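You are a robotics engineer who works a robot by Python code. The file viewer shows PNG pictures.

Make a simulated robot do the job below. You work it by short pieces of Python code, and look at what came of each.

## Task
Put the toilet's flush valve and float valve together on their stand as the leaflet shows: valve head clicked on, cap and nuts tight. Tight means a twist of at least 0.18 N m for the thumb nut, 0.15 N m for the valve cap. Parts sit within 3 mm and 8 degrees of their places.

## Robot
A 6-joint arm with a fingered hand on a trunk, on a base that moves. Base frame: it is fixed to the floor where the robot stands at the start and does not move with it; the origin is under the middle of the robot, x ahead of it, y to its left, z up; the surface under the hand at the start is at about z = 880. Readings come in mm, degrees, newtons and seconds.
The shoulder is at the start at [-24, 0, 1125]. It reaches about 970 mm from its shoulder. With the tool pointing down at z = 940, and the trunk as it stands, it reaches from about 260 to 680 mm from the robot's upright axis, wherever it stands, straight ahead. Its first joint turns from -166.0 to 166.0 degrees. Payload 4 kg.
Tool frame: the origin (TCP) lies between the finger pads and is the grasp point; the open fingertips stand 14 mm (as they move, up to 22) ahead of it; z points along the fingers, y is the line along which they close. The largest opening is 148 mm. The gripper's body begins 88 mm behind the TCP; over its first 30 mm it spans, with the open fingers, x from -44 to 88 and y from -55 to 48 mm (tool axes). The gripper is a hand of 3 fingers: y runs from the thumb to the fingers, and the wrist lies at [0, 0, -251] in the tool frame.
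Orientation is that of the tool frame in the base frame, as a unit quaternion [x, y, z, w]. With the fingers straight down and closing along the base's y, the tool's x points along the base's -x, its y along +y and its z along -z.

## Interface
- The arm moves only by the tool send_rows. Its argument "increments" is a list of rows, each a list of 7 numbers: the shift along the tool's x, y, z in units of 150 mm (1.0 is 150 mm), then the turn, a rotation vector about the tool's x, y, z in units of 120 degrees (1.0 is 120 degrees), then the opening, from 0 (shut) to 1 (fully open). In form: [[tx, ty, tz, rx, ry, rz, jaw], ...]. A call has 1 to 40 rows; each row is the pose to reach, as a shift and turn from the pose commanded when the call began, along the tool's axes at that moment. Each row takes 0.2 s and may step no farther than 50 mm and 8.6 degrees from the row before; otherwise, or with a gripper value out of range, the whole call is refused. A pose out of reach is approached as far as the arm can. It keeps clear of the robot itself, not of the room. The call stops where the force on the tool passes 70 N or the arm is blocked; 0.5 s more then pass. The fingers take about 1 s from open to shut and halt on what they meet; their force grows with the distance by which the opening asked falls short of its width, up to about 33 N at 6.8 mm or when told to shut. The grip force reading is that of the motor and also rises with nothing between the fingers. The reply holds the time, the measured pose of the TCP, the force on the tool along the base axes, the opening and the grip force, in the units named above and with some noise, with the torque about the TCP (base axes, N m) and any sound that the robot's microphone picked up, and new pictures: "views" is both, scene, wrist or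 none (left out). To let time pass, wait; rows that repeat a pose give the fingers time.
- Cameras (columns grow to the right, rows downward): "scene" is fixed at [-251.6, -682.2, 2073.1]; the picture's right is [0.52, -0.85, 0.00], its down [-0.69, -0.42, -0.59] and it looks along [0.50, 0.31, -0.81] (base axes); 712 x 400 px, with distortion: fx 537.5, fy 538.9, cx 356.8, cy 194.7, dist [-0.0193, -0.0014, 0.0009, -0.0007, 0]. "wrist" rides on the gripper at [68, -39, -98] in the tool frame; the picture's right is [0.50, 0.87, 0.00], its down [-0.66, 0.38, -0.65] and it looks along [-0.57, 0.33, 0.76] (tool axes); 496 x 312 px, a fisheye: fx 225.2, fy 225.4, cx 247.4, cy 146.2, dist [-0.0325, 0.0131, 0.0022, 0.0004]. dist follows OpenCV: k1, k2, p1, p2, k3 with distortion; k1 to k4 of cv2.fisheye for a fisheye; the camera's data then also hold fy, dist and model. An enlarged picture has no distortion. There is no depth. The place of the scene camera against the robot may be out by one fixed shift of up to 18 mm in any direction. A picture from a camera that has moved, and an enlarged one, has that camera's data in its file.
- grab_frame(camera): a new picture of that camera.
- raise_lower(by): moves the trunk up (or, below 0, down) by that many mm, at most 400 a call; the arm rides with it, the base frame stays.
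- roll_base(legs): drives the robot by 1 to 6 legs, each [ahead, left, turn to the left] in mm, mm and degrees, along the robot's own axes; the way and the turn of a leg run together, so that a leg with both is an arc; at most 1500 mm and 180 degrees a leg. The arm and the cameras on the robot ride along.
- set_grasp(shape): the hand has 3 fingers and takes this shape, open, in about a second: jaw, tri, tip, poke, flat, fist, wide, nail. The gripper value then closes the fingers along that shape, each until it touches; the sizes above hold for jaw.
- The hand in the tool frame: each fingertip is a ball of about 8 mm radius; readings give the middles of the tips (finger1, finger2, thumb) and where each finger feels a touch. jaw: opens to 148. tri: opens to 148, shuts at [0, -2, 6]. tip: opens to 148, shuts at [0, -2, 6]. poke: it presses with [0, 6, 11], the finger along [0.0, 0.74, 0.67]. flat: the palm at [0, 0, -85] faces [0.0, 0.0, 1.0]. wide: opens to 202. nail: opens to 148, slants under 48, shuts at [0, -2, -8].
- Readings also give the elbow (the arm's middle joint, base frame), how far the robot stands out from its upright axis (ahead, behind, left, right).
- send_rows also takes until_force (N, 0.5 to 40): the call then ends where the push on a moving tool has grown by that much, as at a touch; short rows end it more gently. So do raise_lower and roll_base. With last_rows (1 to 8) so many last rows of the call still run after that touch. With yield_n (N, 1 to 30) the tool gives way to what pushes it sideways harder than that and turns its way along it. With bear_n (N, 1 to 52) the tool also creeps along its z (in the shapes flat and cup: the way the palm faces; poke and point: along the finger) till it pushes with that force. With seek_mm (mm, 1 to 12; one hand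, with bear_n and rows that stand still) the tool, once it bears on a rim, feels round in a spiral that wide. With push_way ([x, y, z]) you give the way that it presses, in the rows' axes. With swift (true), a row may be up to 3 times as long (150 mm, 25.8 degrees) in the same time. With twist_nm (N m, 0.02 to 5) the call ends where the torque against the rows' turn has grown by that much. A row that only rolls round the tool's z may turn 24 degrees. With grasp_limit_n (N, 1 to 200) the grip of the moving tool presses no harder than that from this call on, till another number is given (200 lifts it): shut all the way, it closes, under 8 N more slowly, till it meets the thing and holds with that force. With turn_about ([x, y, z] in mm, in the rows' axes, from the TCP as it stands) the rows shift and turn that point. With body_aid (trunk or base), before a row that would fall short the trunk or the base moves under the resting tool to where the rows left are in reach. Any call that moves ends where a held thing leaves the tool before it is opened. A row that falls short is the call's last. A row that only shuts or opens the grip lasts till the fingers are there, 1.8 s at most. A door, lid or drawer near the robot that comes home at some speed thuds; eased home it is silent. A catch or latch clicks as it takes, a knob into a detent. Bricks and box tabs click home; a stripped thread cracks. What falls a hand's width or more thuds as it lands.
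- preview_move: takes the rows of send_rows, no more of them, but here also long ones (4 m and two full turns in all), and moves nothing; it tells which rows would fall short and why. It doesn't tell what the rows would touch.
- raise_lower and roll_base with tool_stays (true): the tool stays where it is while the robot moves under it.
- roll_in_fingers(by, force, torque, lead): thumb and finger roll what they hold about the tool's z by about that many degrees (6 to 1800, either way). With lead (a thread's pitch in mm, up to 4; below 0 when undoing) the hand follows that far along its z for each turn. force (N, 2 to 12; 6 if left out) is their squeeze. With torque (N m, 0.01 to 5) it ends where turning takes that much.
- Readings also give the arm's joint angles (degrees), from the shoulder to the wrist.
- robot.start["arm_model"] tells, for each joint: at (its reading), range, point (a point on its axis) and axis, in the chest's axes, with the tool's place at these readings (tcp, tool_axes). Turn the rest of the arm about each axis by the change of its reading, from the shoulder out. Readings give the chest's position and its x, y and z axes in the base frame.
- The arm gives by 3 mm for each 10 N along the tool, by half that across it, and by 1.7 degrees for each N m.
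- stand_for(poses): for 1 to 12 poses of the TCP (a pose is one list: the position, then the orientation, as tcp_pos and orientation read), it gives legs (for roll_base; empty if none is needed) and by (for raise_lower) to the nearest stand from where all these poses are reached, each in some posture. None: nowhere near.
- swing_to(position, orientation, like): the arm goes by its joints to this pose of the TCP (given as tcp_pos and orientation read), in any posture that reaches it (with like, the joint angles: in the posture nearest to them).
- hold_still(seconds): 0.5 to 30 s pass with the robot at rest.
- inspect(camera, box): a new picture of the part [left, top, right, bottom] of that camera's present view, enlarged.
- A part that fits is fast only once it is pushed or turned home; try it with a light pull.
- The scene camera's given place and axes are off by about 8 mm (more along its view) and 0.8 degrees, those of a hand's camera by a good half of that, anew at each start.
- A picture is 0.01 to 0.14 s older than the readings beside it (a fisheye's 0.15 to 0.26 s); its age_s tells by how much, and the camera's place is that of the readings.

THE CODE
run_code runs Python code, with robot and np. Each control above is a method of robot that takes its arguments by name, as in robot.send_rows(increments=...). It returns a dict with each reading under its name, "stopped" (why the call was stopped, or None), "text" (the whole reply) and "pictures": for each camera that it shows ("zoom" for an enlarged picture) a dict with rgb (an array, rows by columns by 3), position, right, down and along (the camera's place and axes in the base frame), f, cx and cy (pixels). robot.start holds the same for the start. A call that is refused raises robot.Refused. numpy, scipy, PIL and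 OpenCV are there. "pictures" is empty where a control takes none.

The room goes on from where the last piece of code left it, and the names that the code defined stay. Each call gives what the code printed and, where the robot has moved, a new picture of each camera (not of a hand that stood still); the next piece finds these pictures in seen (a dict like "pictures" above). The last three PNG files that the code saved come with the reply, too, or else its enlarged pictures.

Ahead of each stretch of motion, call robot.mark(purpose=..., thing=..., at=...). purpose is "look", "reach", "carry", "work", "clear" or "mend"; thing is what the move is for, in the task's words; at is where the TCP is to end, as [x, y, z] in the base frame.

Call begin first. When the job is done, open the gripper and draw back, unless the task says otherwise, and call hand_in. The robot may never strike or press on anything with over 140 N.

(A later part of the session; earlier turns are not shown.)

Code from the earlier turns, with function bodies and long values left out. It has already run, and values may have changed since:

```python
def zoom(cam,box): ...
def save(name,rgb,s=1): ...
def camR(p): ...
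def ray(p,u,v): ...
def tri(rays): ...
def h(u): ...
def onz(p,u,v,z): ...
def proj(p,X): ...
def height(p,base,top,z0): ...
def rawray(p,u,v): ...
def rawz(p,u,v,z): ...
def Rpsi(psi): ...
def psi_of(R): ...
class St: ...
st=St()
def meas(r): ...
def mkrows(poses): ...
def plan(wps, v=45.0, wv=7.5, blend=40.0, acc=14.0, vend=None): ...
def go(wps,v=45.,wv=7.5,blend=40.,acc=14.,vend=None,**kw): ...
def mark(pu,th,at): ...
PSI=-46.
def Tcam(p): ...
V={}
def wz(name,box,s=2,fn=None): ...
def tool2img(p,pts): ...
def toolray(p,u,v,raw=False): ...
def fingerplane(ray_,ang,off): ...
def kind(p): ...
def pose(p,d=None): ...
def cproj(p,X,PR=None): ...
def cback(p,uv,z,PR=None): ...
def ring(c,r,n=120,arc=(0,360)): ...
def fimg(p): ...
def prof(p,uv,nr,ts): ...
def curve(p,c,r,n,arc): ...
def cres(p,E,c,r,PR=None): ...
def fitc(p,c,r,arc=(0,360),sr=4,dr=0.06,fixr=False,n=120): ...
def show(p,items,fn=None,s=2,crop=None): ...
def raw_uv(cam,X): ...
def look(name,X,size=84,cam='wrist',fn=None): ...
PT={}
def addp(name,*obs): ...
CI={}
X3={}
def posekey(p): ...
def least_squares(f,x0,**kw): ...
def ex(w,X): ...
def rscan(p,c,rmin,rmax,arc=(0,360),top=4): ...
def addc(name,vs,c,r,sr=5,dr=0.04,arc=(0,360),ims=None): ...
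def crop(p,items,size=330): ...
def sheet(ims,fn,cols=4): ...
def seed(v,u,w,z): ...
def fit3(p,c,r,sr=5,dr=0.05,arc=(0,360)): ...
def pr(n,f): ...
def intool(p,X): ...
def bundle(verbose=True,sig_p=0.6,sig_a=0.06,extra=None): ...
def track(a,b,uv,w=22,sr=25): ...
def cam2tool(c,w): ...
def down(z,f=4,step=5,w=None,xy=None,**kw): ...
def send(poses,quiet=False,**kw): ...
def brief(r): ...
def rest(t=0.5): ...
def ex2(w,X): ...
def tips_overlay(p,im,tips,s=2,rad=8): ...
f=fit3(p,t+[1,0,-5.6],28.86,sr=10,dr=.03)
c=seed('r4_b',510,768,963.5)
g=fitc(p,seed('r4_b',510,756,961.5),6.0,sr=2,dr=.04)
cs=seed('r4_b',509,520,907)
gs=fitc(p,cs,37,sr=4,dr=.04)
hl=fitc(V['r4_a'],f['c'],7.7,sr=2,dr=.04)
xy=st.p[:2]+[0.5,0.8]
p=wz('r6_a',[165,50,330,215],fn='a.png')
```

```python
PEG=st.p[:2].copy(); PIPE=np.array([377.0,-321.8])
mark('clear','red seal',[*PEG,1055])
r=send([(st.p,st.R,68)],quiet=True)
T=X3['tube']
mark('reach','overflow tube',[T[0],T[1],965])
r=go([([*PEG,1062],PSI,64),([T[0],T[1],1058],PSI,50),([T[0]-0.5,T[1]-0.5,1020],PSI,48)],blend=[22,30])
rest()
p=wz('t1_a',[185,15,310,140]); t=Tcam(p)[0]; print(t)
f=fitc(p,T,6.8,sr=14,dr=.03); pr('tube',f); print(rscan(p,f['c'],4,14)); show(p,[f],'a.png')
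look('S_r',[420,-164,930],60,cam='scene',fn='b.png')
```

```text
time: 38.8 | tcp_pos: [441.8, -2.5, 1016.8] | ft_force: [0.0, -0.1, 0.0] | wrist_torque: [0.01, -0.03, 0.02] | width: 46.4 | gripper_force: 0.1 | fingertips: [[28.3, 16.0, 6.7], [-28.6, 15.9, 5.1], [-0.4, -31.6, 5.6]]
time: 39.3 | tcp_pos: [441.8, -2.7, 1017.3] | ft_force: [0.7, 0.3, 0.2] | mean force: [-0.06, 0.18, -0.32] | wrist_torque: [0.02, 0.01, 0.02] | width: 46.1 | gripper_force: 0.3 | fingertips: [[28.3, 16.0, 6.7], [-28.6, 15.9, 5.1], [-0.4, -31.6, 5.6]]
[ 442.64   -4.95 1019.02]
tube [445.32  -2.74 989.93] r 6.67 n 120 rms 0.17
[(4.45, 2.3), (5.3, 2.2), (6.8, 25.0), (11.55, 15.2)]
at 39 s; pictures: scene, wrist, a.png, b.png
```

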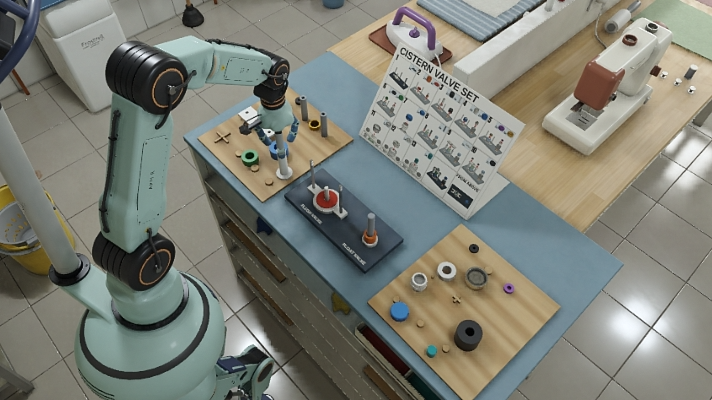

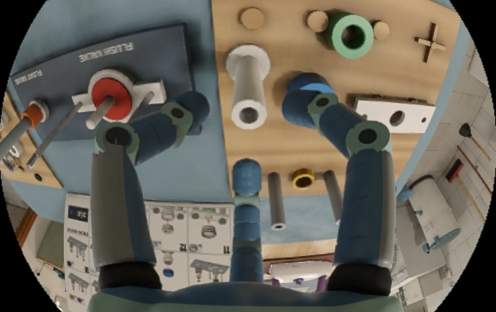

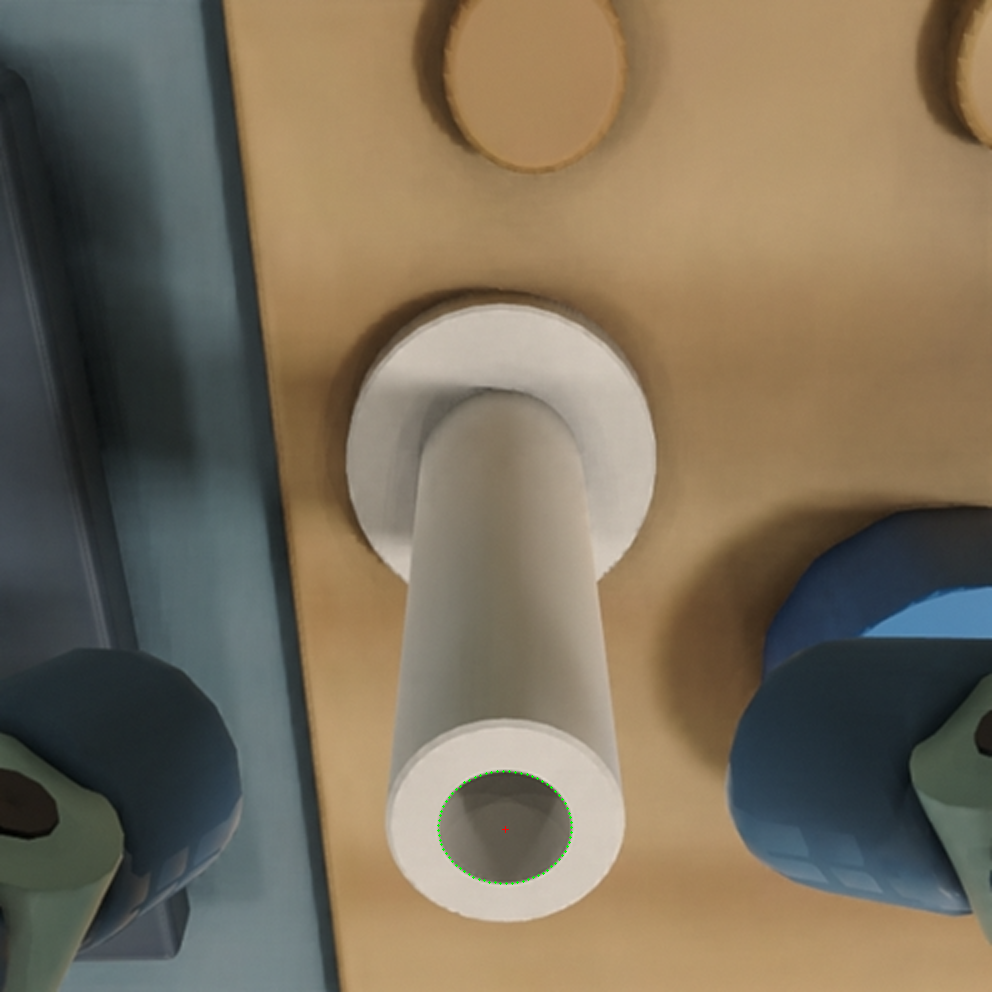

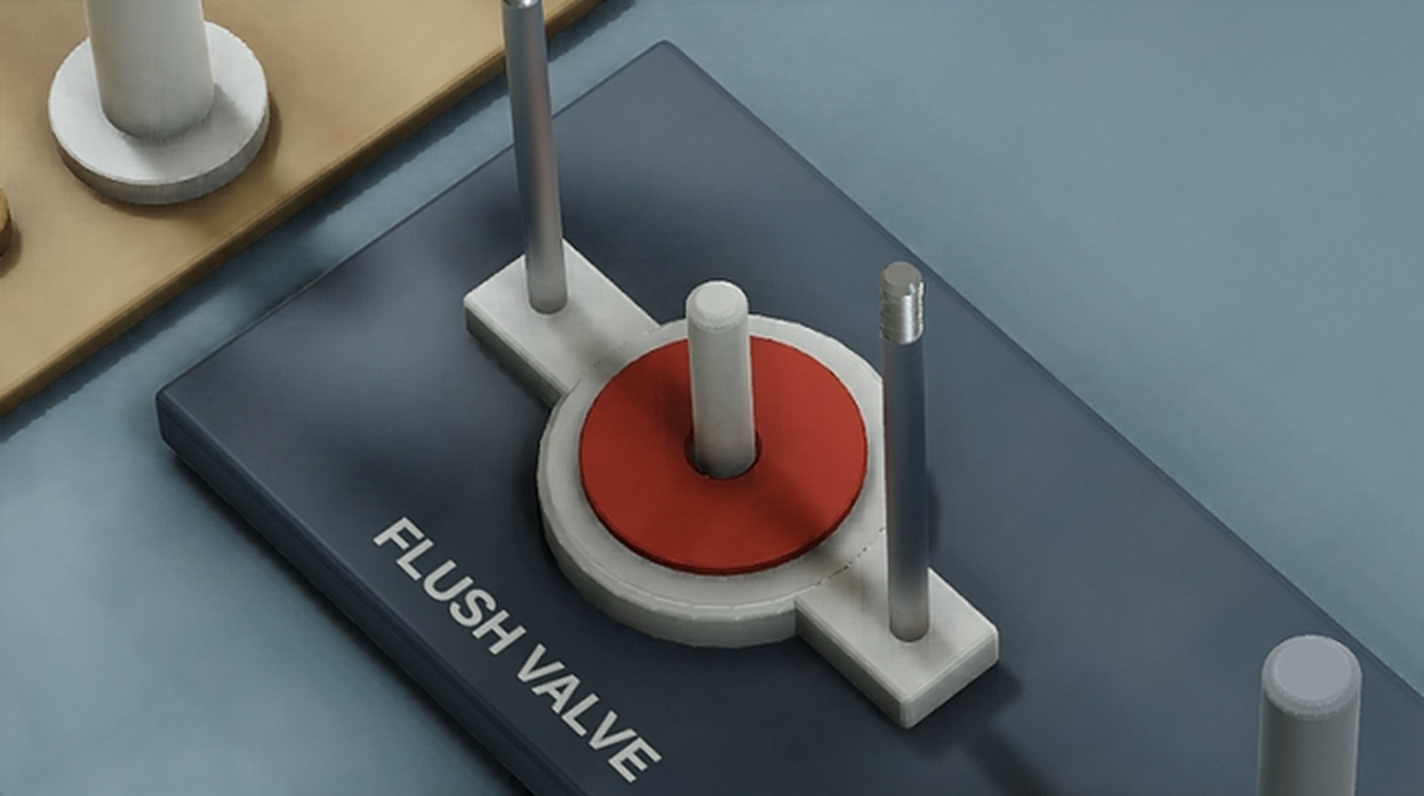

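```python
wz('t1_g',[305,0,400,95]); wz('t1_y',[262,155,350,243]); wz('t1_b',[345,70,440,165]); wz('t1_r',[65,55,165,155])
ims=[]
PT.pop('tube'); addc('c_tube',['t1_a'],f['c'],6.7,sr=2,dr=.01,ims=ims)
for v,u,w in [('S_l2',875,241),('r1_c',173,807),('W0_b',572,500)]: addc('c_tube',[v],seed(v,u,w,990),6.75,sr=2,dr=.02,ims=ims)
addc('c_tube',['p2_s'],T,6.75,sr=4,dr=.02,ims=ims)
c=seed('t1_a',501,459,892); print(rscan(V['t1_a'],c,18,26)); addc('c_flange',['t1_a'],c,22.4,sr=3,dr=.03,ims=ims); addc('c_flange',['S_l2'],seed('S_l2',919,521,892),22.4,sr=3,dr=.03,ims=ims)
PT.pop('green'); addc('c_green',['S_l2','t1_g','W0_b'],X3['green'],23.3,sr=8,dr=.02,ims=ims)
addc('c_bridge',['S_l1','t1_b','r1_b'],X3['bridge'],13.5,sr=6,dr=.02,ims=ims); PT.pop('bridge')
print(rscan(V['S_l4'],X3['yellow'],10,19)); addc('c_yellow',['S_l4','t1_y','r1_b'],X3['yellow'],17,sr=6,dr=.04,ims=ims); PT.pop('yellow')
sheet(ims,'a.png')
```

```text
c_tube t1_a [445.32  -2.74 989.93] r 6.68 n 120 rms 0.17
c_tube S_l2 [443.7   -3.25 990.  ] r 6.55 n 120 rms 0.17
c_tube r1_c [443.92  -4.25 990.  ] r 6.57 n 120 rms 0.21
c_tube W0_b [443.53  -4.06 990.  ] r 6.34 n 120 rms 0.17
c_tube p2_s [443.21  -4.14 989.93] r 6.32 n 120 rms 0.21
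[(22.0, 9.6), (23.0, 11.6), (23.1, 11.6), (23.85, 9.2)]
c_flange t1_a [445.35  -3.   892.  ] r 23.21 n 92 rms 0.24
c_flange S_l2 [444.79  -2.31 892.  ] r 22.96 n 97 rms 0.21
c_green S_l2 [430.6  106.97 909.95] r 23.35 n 120 rms 0.26
c_green t1_g [432.03 108.45 909.95] r 23.25 n 114 rms 0.27
c_green W0_b [430.74 105.21 909.95] r 23.28 n 120 rms 0.22
c_bridge S_l1 [551.72 173.57 903.18] r 13.16 n 118 rms 0.25
c_bridge t1_b [553.09 174.6  903.18] r 13.20 n 120 rms 0.23
c_bridge r1_b [552.47 173.42 903.18] r 13.26 n 112 rms 0.23
[(10.9, 8.5), (12.55, 23.8), (13.95, 20.2), (17.7, 23.3)]
c_yellow S_l4 [639.3   28.28 899.77] r 17.89 n 108 rms 0.25
c_yellow t1_y [641.    28.78 899.77] r 18.04 n 103 rms 0.25
c_yellow r1_b [638.44  29.17 899.77] r 16.64 n 81 rms 0.35
at 39 s; pictures: a.png
```

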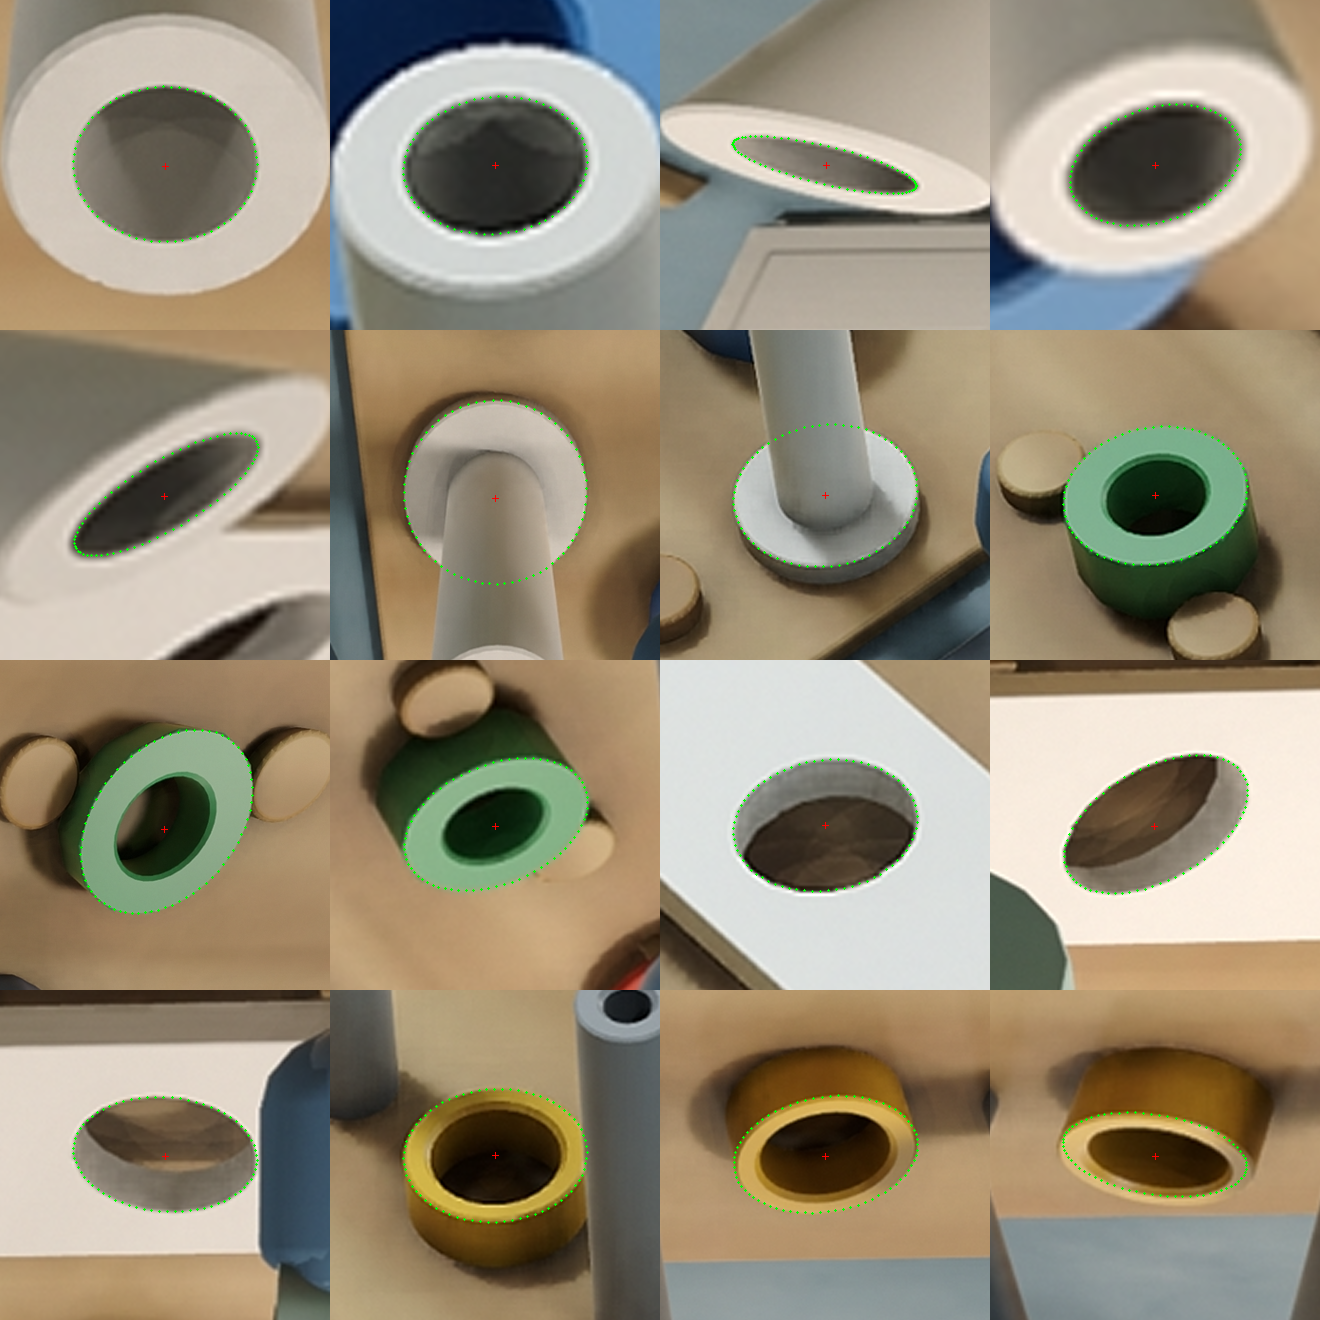

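```python
CI['c_yellow']=CI['c_yellow'][:2]
xy=st.p[:2]+np.array([445.33,-2.87])-t[:2]
r=go([([*xy,1000],PSI,42),([*xy,962],PSI,40)],v=22,acc=10,blend=8)
rest()
p=wz('t2_a',[175,55,320,200]); t=Tcam(p)[0]; print(t)
f=fitc(p,[*t[:2],990],6.7,sr=14,dr=.05); pr('tube',f); g=fitc(p,[*t[:2],892],23.2,sr=10,dr=.02); pr('flange',g); show(p,[f,g],'a.png')
```

```text
time: 40.5 | tcp_pos: [445.4, -2.4, 960.7] | ft_force: [-0.9, -0.7, 0.2] | wrist_torque: [-0.01, 0.03, 0.01] | width: 41.0 | gripper_force: 0.1 | fingertips: [[23.8, 14.3, 4.4], [-23.5, 13.8, 5.3], [0.9, -28.5, 6.0]]
time: 41.0 | tcp_pos: [445.4, -2.5, 960.8] | ft_force: [-0.1, 0.0, 0.0] | mean force: [0.26, 0.07, -0.02] | wrist_torque: [0.0, 0.01, 0.01] | width: 40.0 | gripper_force: 0.0 | fingertips: [[24.8, 13.9, 5.9], [-24.8, 14.7, 5.6], [0.9, -28.5, 6.0]]
[445.66  -2.52 961.02]
tube [444.31  -2.31 990.  ] r 6.73 n 120 rms 0.18
flange [444.37  -2.53 892.  ] r 23.30 n 90 rms 0.27
at 41 s; pictures: scene, wrist, a.png
```

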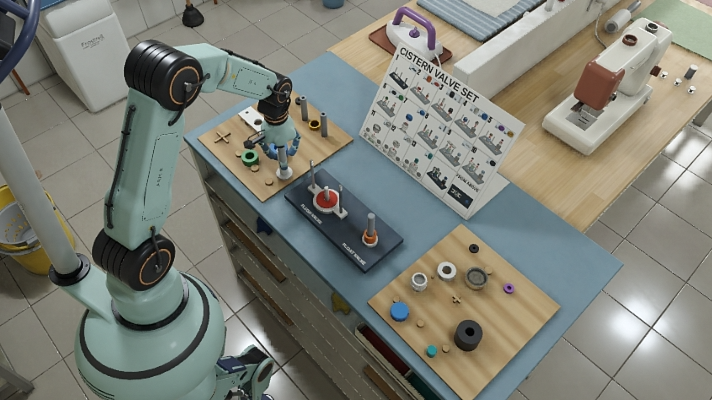

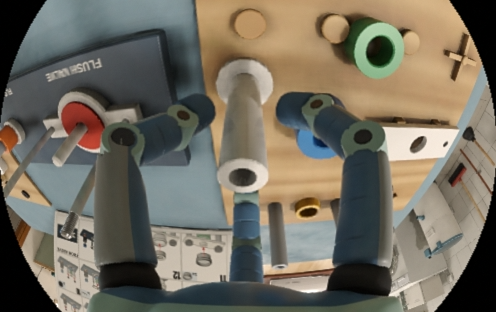

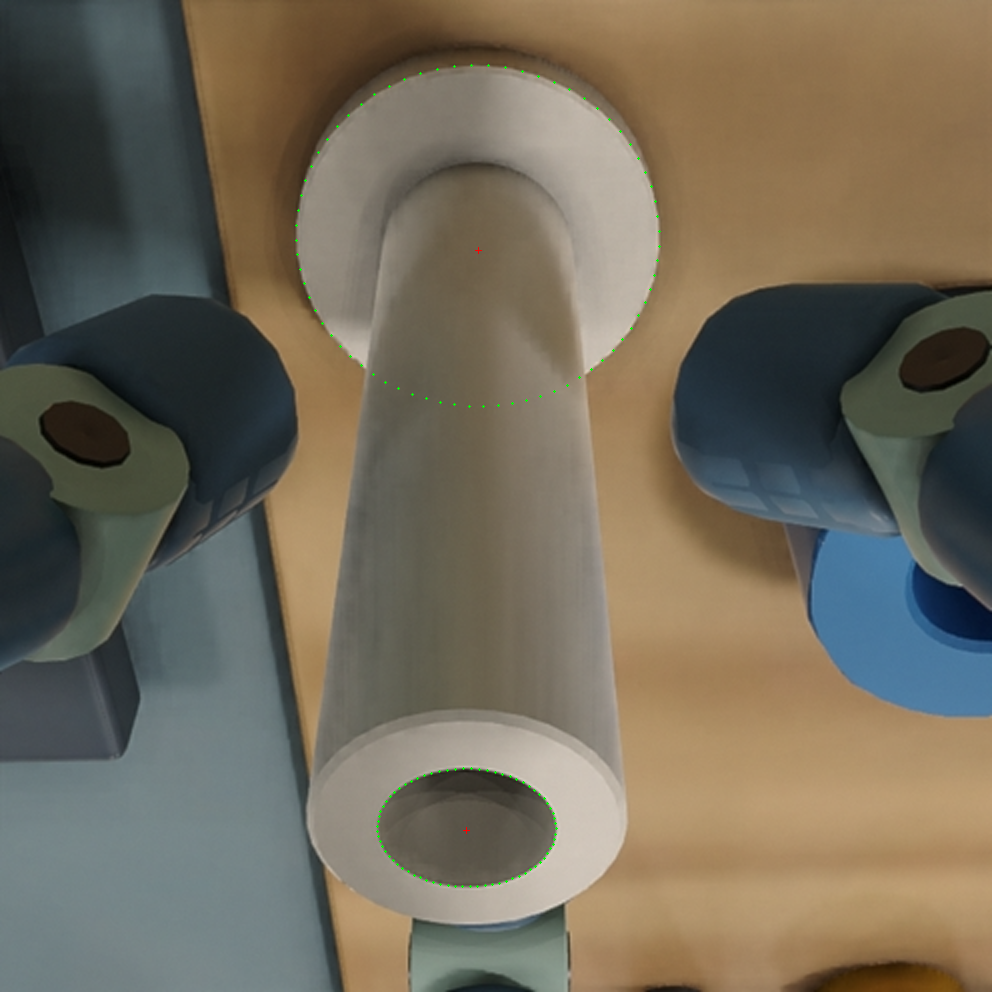

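```python
q=st.p+[-1.3,0.1,0]
r=send([(q,st.R,38),(q,st.R,0)],grasp_limit_n=15)
mark('carry','overflow tube',[*PEG,992])
r=go([([*q[:2],1122],PSI,0),([*PEG,1122],PSI,0),([*PEG,1085],PSI,0)],blend=[30,22])
rest()
p=wz('t3_a',[175,10,320,200]); t=Tcam(p)[0]; print(t)
f=fit3(p,t+[0,0,29],6.73,sr=14,dr=.03); pr('tube',f); g=fitc(p,f['c']-[0,0,98],23.3,sr=12,dr=.02); pr('flange',g); show(p,[f,g,(np.r_[g['c'][:2],915],28.86),(np.r_[g['c'][:2],963.5],4)],'a.png')
wz('t3_b',[205,10,288,93],fn='b.png')
```

```text
time: 42.3 | tcp_pos: [444.3, -1.1, 959.9] | ft_force: [0.5, 1.1, 0.2] | wrist_torque: [-0.01, 0.02, 0.02] | width: 19.3 | gripper_force: 15.2 | fingertips: [[14.1, 7.7, 6.1], [-15.2, 8.1, 6.5], [0.1, -16.8, 5.1]] | touch: [[10.3, 5.9, 6.0], [-10.8, 6.0, 5.6], [0.4, -11.8, 5.5]]
time: 44.7 | tcp_pos: [420.4, -161.7, 1084.5] | ft_force: [-0.4, 0.3, -0.2] | wrist_torque: [-0.01, -0.01, 0.01] | width: 19.1 | gripper_force: 14.6 | fingertips: [[14.1, 7.7, 6.1], [-15.2, 8.1, 6.5], [0.1, -16.8, 5.1]] | touch: [[10.1, 6.6, 5.5], [-10.1, 6.1, 6.5], [-0.1, -11.3, 4.6]]
time: 45.2 | tcp_pos: [420.2, -161.4, 1084.7] | ft_force: [0.9, 0.3, -1.2] | mean force: [-0.07, -0.25, -0.55] | wrist_torque: [-0.02, -0.01, -0.04] | width: 19.1 | gripper_force: 15.0 | fingertips: [[14.1, 7.7, 6.1], [-15.2, 8.1, 6.5], [0.1, -16.8, 5.1]] | touch: [[9.6, 5.9, 6.2], [-9.3, 5.7, 5.7], [0.2, -11.9, 5.4]]
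[ 419.32 -161.62 1083.32]
tube [ 420.9  -161.39 1112.82] r 6.73 n 120 rms 0.23
flange [ 420.21 -161.68 1014.82] r 23.38 n 79 rms 0.27
at 45 s; pictures: scene, wrist, a.png, b.png
```

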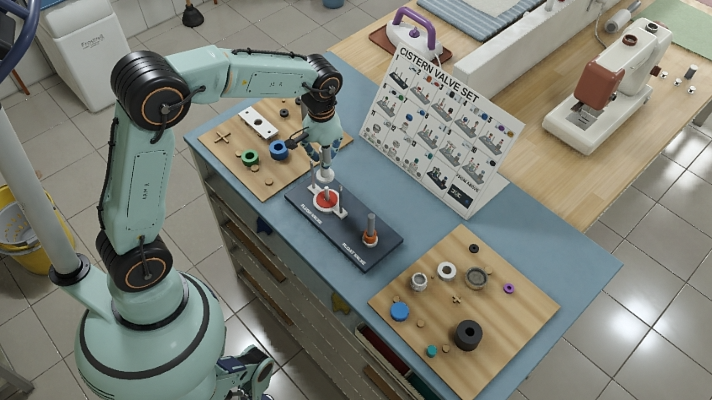

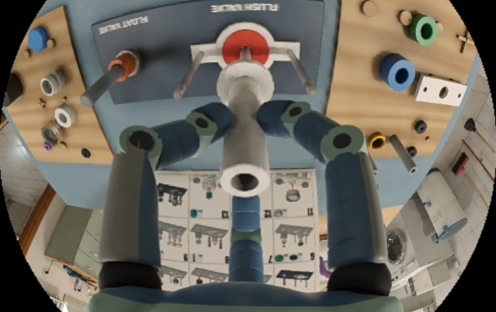

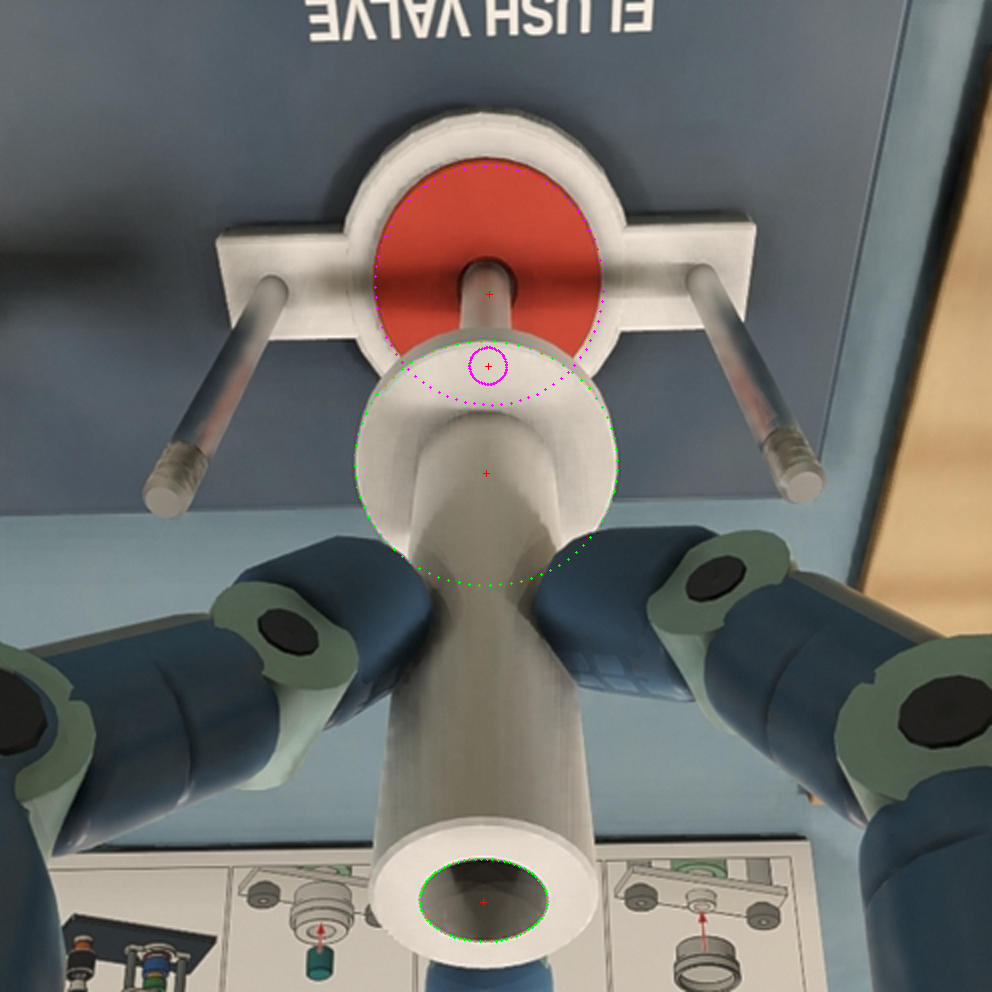

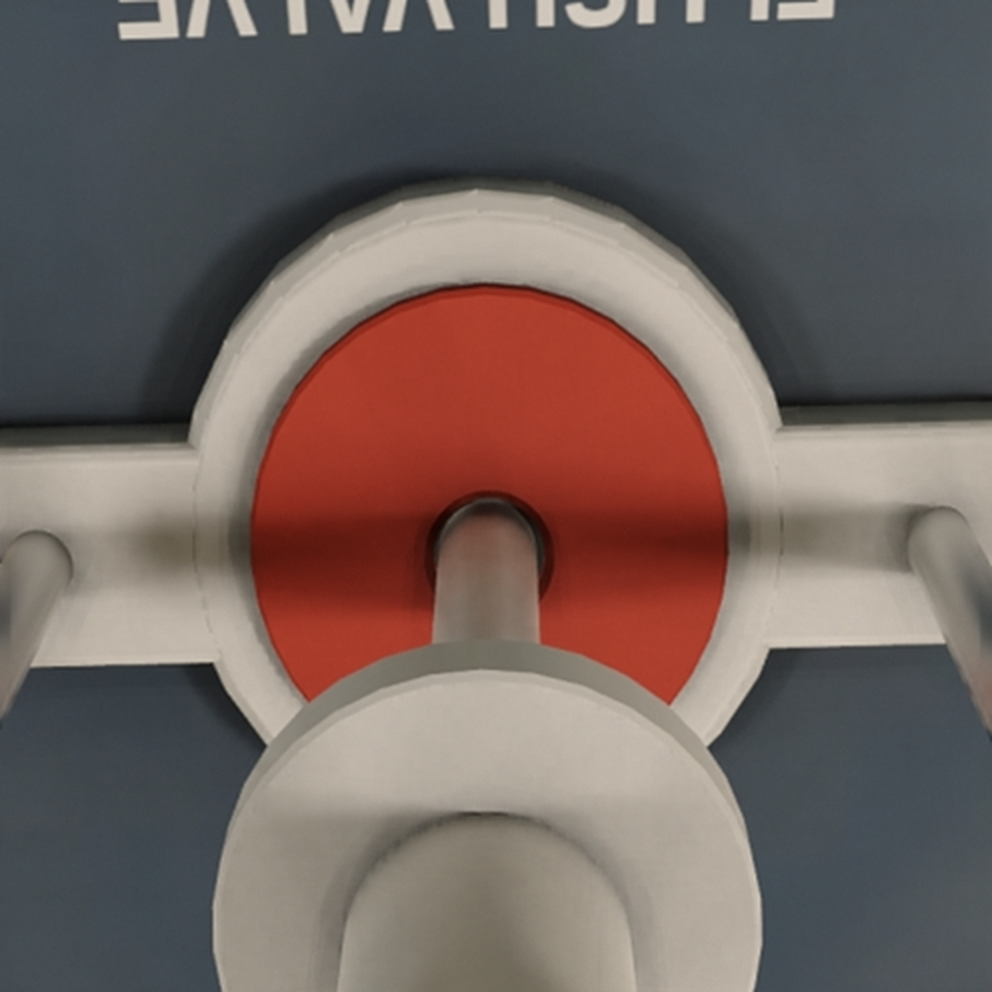

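```python
SPAN=np.linalg.norm(X3['studL']-X3['studR']); print(SPAN)
def studs(p,uvs=None,sr=8):
    o=pose(p)[0]; out=[]
    for i,k in enumerate(('studR','studL')):
        c=X3[k] if uvs is None else cback(p,[h(uvs[i][0]),h(uvs[i][1])],1023.5)[0]
        g=fitc(p,c,2.9,sr=sr,dr=0.03,n=60); out.append(g)
    a,b=out[0]['c'],out[1]['c']; s=SPAN/np.linalg.norm(a-b); m=(a+b)/2
    print('studs mid',m,'scaled',o+(m-o)*s,'r',round(out[0]['r'],2),round(out[1]['r'],2)); return m,o+(m-o)*s,out
pL=wz('t3_L',[150,55,233,138]); pR=wz('t3_R',[262,55,345,138])
a=fitc(pL,cback(p,[h(165),h(498)],1023.5)[0],2.9,sr=3,n=60); b=fitc(pR,cback(p,[h(805),h(485)],1023.5)[0],2.9,sr=3,n=60); pr('R',a); pr('L',b)
o=pose(p)[0]; m=(a['c']+b['c'])/2; s=SPAN/np.linalg.norm(a['c']-b['c']); print(m,o+(m-o)*s)
rr=fitc(V['t3_b'],[420,-163,915],28.86,sr=8,dr=.01,arc=(60,270)); pr('seal',rr)
sheet([crop(pL,[a]),crop(pR,[b]),crop(V['t3_b'],[rr])],'a.png',3)
```

```text
109.37118095641513
R [ 405.2  -215.57 1023.5 ] r 3.23 n 28 rms 0.39
L [ 434.23 -108.79 1023.5 ] r 2.97 n 55 rms 0.22
[ 419.71 -162.18 1023.5 ] [ 418.81 -161.88 1025.34]
seal [ 418.2  -161.53  915.  ] r 28.70 n 117 rms 0.35
at 45 s; pictures: a.png
```

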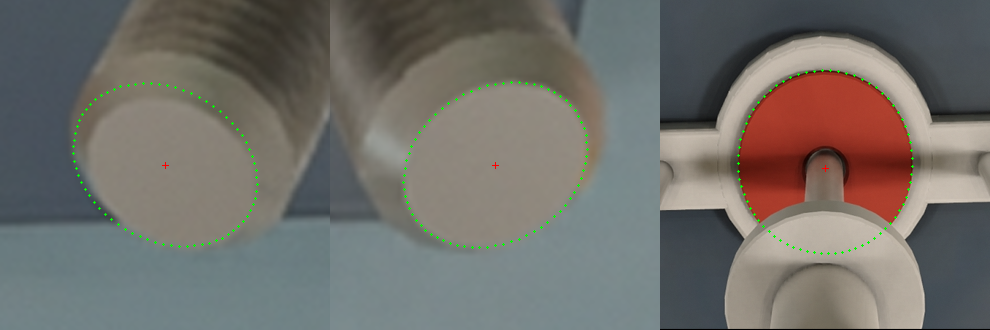

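```python
xy=st.p[:2]+[-0.6,-0.3]
r=go([([*xy,1047],PSI,0)],v=20,acc=10)
r=down(988,f=5,step=5); print(st.p)
p=wz('t4_a',[175,10,320,200],fn='a.png')
```

```text
time: 46.3 | tcp_pos: [418.8, -163.0, 1046.6] | ft_force: [-0.4, 0.2, 0.2] | wrist_torque: [0.01, 0.01, -0.02] | width: 18.9 | gripper_force: 15.2 | fingertips: [[14.1, 7.7, 6.1], [-15.2, 8.1, 6.5], [0.1, -16.8, 5.1]] | touch: [[8.5, 6.2, 5.9], [-10.4, 5.9, 5.9], [-0.8, -11.1, 4.5]]
time: 49.0 | tcp_pos: [419.1, -162.4, 987.6] | ft_force: [-0.3, 0.3, -0.7] | wrist_torque: [0.0, -0.01, 0.01] | width: 18.9 | gripper_force: 15.0 | fingertips: [[14.1, 7.7, 6.1], [-15.2, 8.1, 6.5], [0.1, -16.8, 5.1]] | touch: [[8.3, 6.0, 6.3], [-10.9, 6.1, 6.6], [0.3, -12.0, 5.0]]
[ 419.6 -164.   988. ]
at 49 s; pictures: scene, wrist, a.png
```

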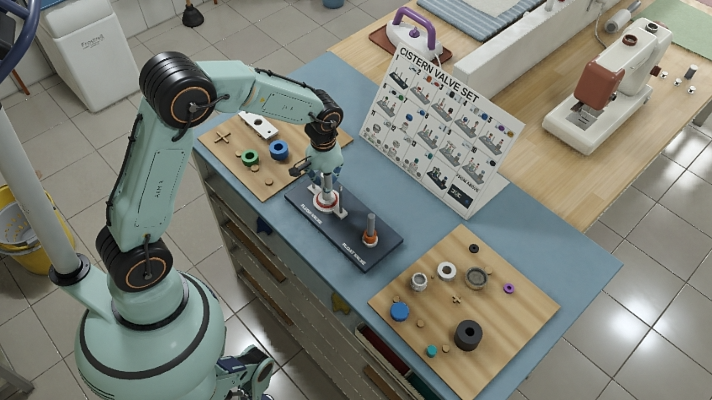

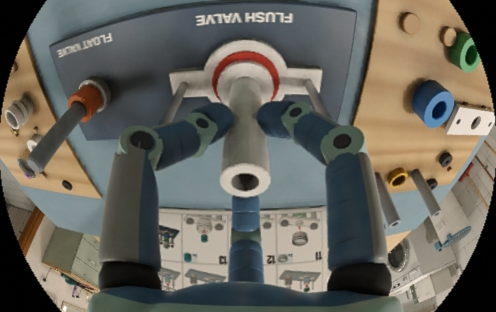

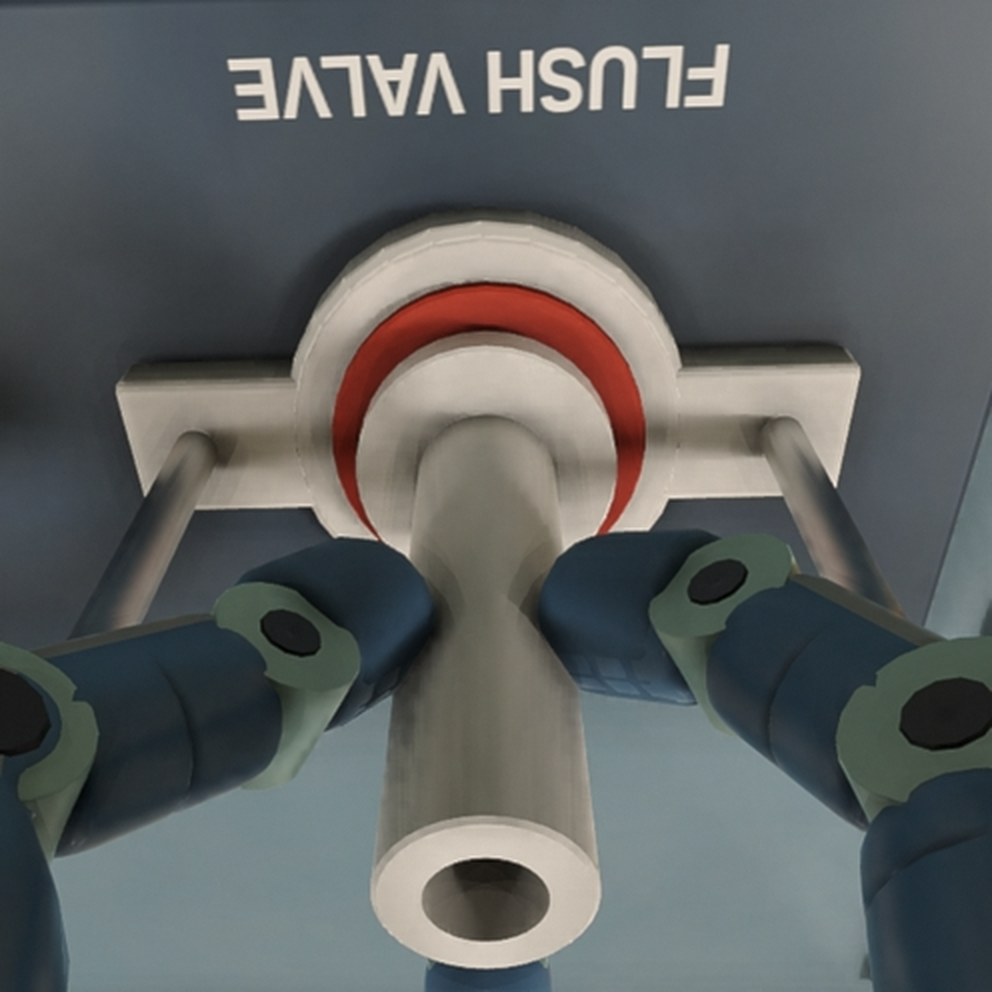

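```python
r=down(982,f=3,step=3); print(st.p)
F=X3['c_float']
def pv(poses): print(robot.preview_move(increments=mkrows(poses))['text'])
pv([(np.r_[F[:2],z_],Rpsi(PSI),80) for z_ in (1000,970,940,920)])
```

```text
time: 49.9 | tcp_pos: [419.1, -162.4, 987.5] | ft_force: [0.3, 0.2, 0.6] | wrist_torque: [-0.02, 0.0, -0.01] | width: 19.0 | gripper_force: 15.0 | fingertips: [[14.1, 8.8, 4.9], [-15.2, 8.1, 6.5], [0.1, -16.8, 5.1]] | touch: [[9.2, 4.8, 4.6], [-10.8, 5.0, 5.9], [0.2, -11.2, 5.5]] | stopped in row 2: the force on the tool changed by as much as was asked; the commanded pose now lies on the row's line, as far along as the tool got
[ 419.6 -164.   987.5]
every row is in reach
fingertips at the last pose, as now bent (base frame): [[272.0, -626.0, 915.0], [292.0, -647.0, 914.0], [264.0, -653.0, 915.0]]
at 50 s; pictures: scene, wrist
```

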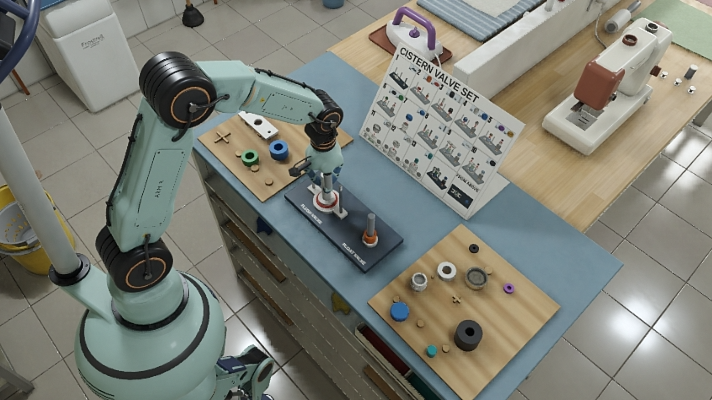

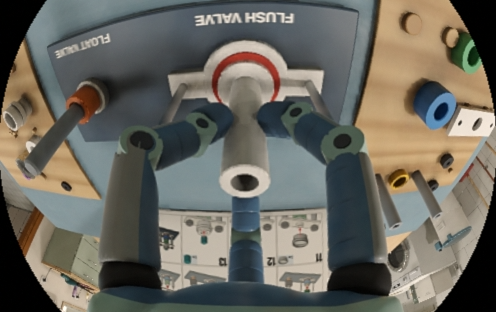

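```python
mark('clear','overflow tube',[*st.p[:2],1058])
r=send([(st.p,st.R,42)],quiet=True)
mark('reach','black float',[F[0],F[1],922])
r=go([([*st.p[:2],1064],PSI,44),([345,-420,1060],PSI,78),([F[0],F[1],968],PSI,78)],blend=[20,70])
rest()
p=wz('f1_a',[175,25,320,170]); t=Tcam(p)[0]; print(t,st.last['joint angles'])
f=fitc(p,F,28.4,sr=14,dr=.03); pr('float',f); print(rscan(p,f['c'],8,30)); show(p,[f],'a.png')
look('S_t',[420,-164,960],60,cam='scene',fn='b.png')
```

```text
time: 54.8 | tcp_pos: [275.0, -640.8, 968.8] | ft_force: [-0.5, 0.0, -0.7] | wrist_torque: [0.01, 0.0, 0.0] | width: 77.1 | gripper_force: 0.1 | fingertips: [[39.7, 23.0, 5.5], [-39.9, 22.8, 5.6], [-0.2, -46.3, 6.0]]
time: 55.3 | tcp_pos: [275.3, -640.8, 968.8] | ft_force: [-0.2, -0.1, -0.9] | mean force: [0.08, 0.02, -0.08] | wrist_torque: [0.01, -0.02, 0.0] | width: 77.1 | gripper_force: 0.1 | fingertips: [[39.7, 23.0, 5.5], [-39.9, 22.8, 5.6], [-0.2, -46.3, 6.0]]
[ 275.33 -642.15  968.03] [66.0, 64.4, 0.0, 31.0, 7.0, 81.6, -111.0]
float [ 275.82 -643.23  932.13] r 28.52 n 118 rms 0.24
[(8.35, 3.3), (9.6, 24.8), (11.15, 9.8), (28.55, 21.3)]
at 55 s; pictures: scene, wrist, a.png, b.png
```

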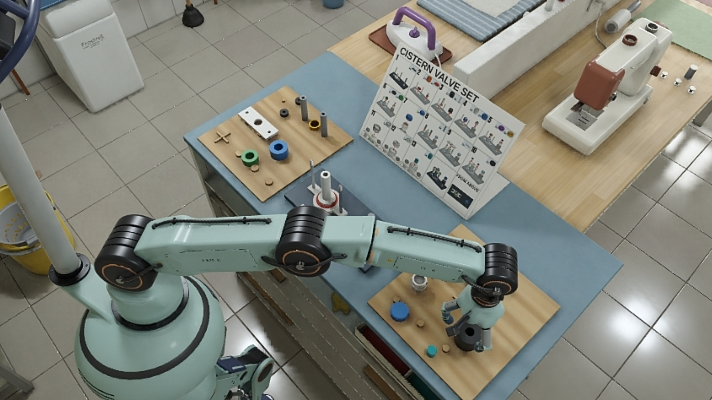

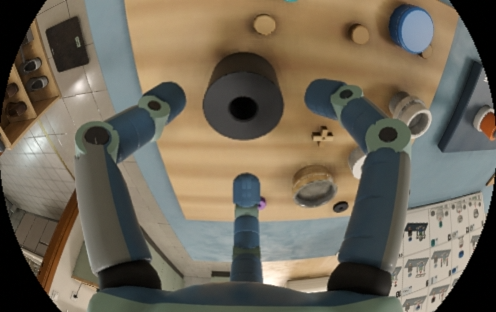

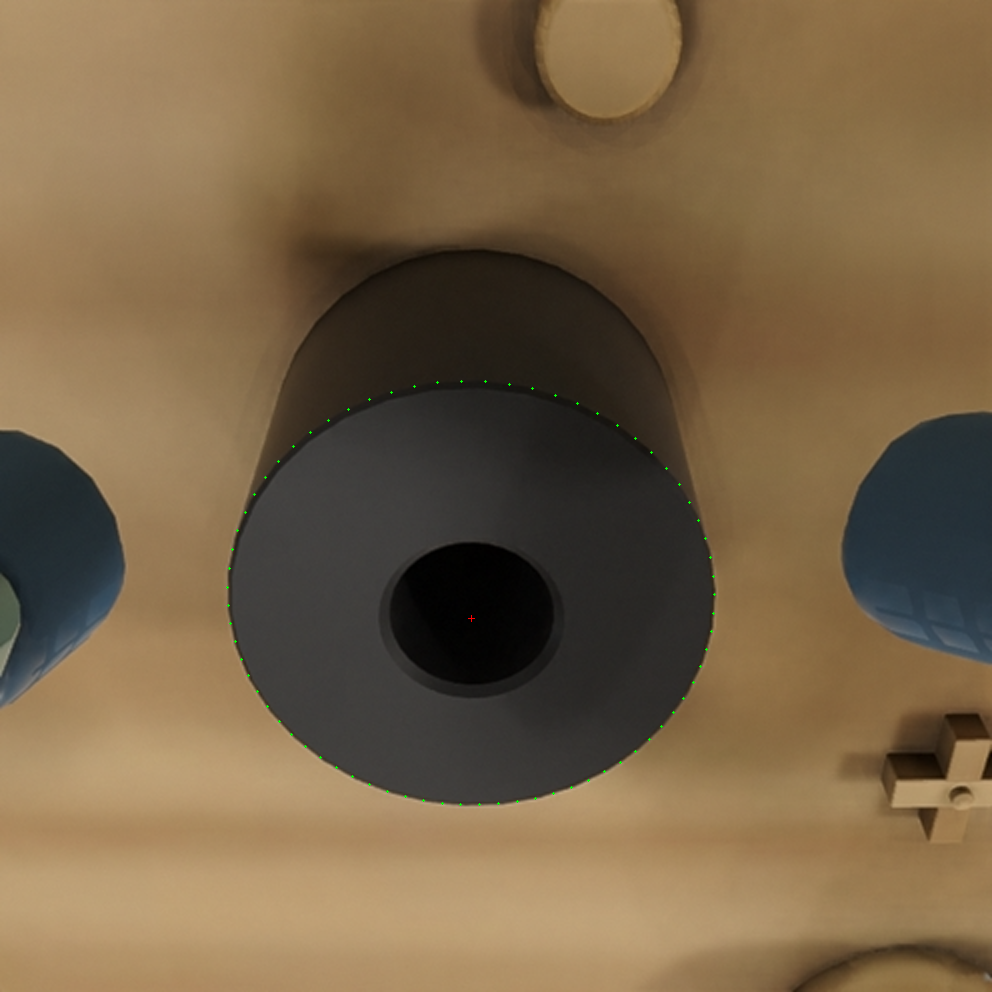

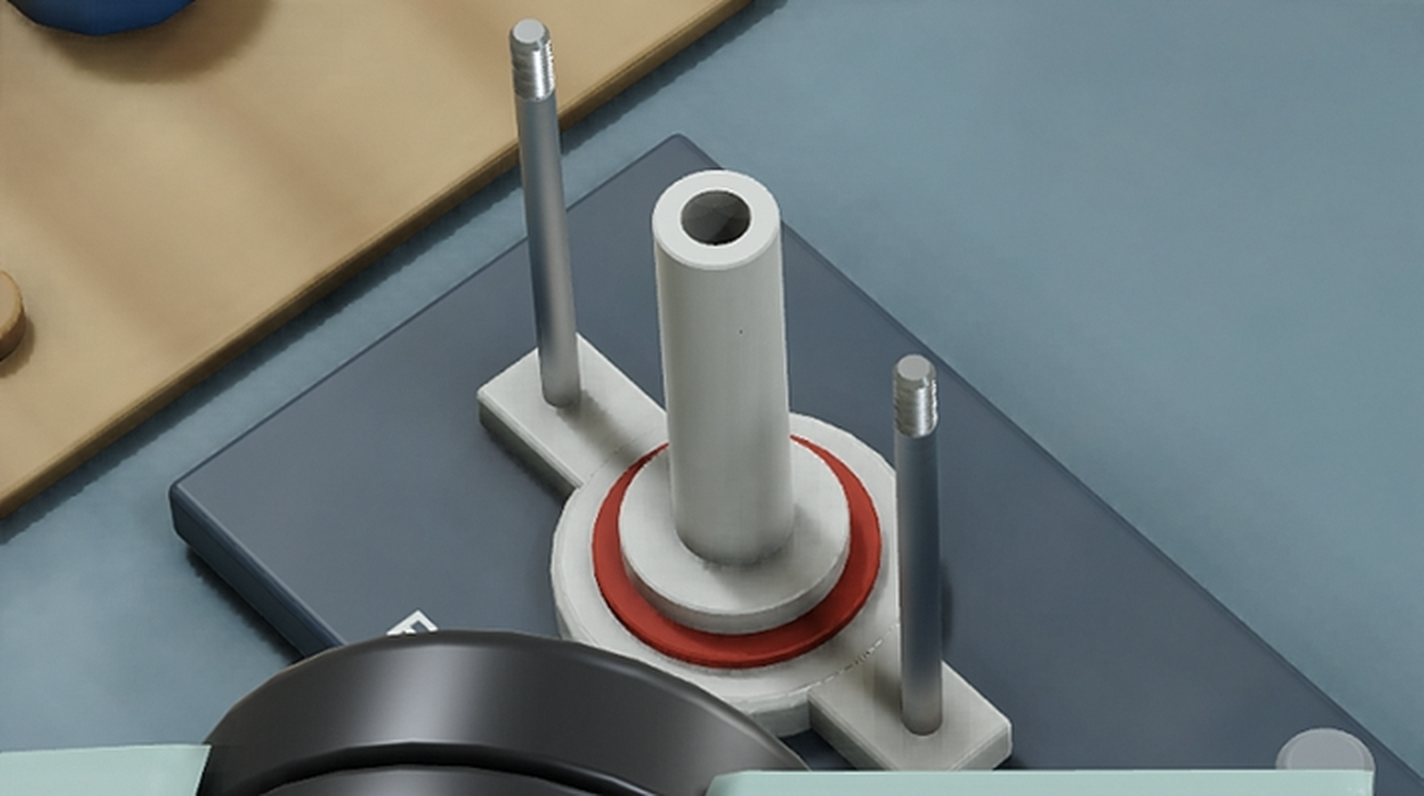

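```python
wz('f1_c',[275,150,365,240]); wz('f1_h',[365,0,465,150])
xy=st.p[:2]+f['c'][:2]-t[:2]
pl=plan([([*xy,924],PSI,72)],v=22,acc=10)
r=send(pl+[(pl[-1][0],pl[-1][1],0)],grasp_limit_n=18)
p=wz('f2_a',[165,60,330,225]); t=Tcam(p)[0]; g=fit3(p,t+[0,0,8],28.5,sr=14,dr=.03); print(intool(p,g['c']))
mark('carry','black float',[*PIPE,975])
r=go([([*xy,985],PSI,0),([340,-440,1090],PSI,0),([*PIPE,1092],PSI,0)],blend=[25,60])
rest()
p=wz('f3_a',[165,15,330,205]); t=Tcam(p)[0]; print(t)
f=fit3(p,t+[0,0,8],28.5,sr=10,dr=.03); pr('float',f); print(intool(p,f['c']))
q=wz('f3_b',[205,10,288,93]); g=fitc(q,X3['c_foot'],19.9,sr=12,dr=.02); pr('foot',g)
show(p,[f,(f['c']-[0,0,46],28.5),(np.r_[f['c'][:2],1011.9],9)],'a.png'); show(q,[g],'b.png')
```

```text
time: 57.7 | tcp_pos: [278.0, -641.9, 924.4] | ft_force: [0.6, -0.1, -0.1] | wrist_torque: [0.01, 0.01, 0.01] | width: 53.0 | gripper_force: 18.4 | fingertips: [[29.0, 17.4, 4.8], [-30.1, 17.6, 5.2], [-0.5, -33.4, 6.5]] | touch: [[22.6, 14.8, 5.4], [-26.3, 13.9, 5.3], [-1.0, -28.9, 6.0]]
[-0.26  1.26 -6.45]
time: 60.5 | tcp_pos: [377.8, -319.8, 1091.4] | ft_force: [0.4, -0.1, 0.2] | wrist_torque: [-0.04, -0.01, 0.0] | width: 52.9 | gripper_force: 18.4 | fingertips: [[27.8, 16.4, 5.4], [-30.6, 16.8, 5.4], [0.3, -32.4, 5.7]] | touch: [[22.9, 13.4, 4.8], [-25.8, 14.8, 4.8], [-1.1, -28.5, 4.9]]
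time: 61.0 | tcp_pos: [378.3, -320.3, 1091.4] | ft_force: [-0.6, 0.2, -0.1] | mean force: [0.33, 0.07, -0.35] | wrist_torque: [0.0, 0.01, 0.01] | width: 52.9 | gripper_force: 18.0 | fingertips: [[27.8, 16.4, 5.4], [-30.6, 16.8, 5.4], [0.3, -32.4, 5.7]] | touch: [[22.6, 14.1, 5.5], [-25.9, 14.1, 5.0], [-1.1, -28.6, 4.7]]
[ 378.52 -321.95 1091.81]
float [ 378.38 -321.55 1100.57] r 28.50 n 106 rms 0.32
[ 0.39  0.2  -8.76]
foot [ 379.62 -323.18  909.42] r 19.97 n 74 rms 0.29
at 61 s; pictures: scene, wrist, a.png, b.png
```

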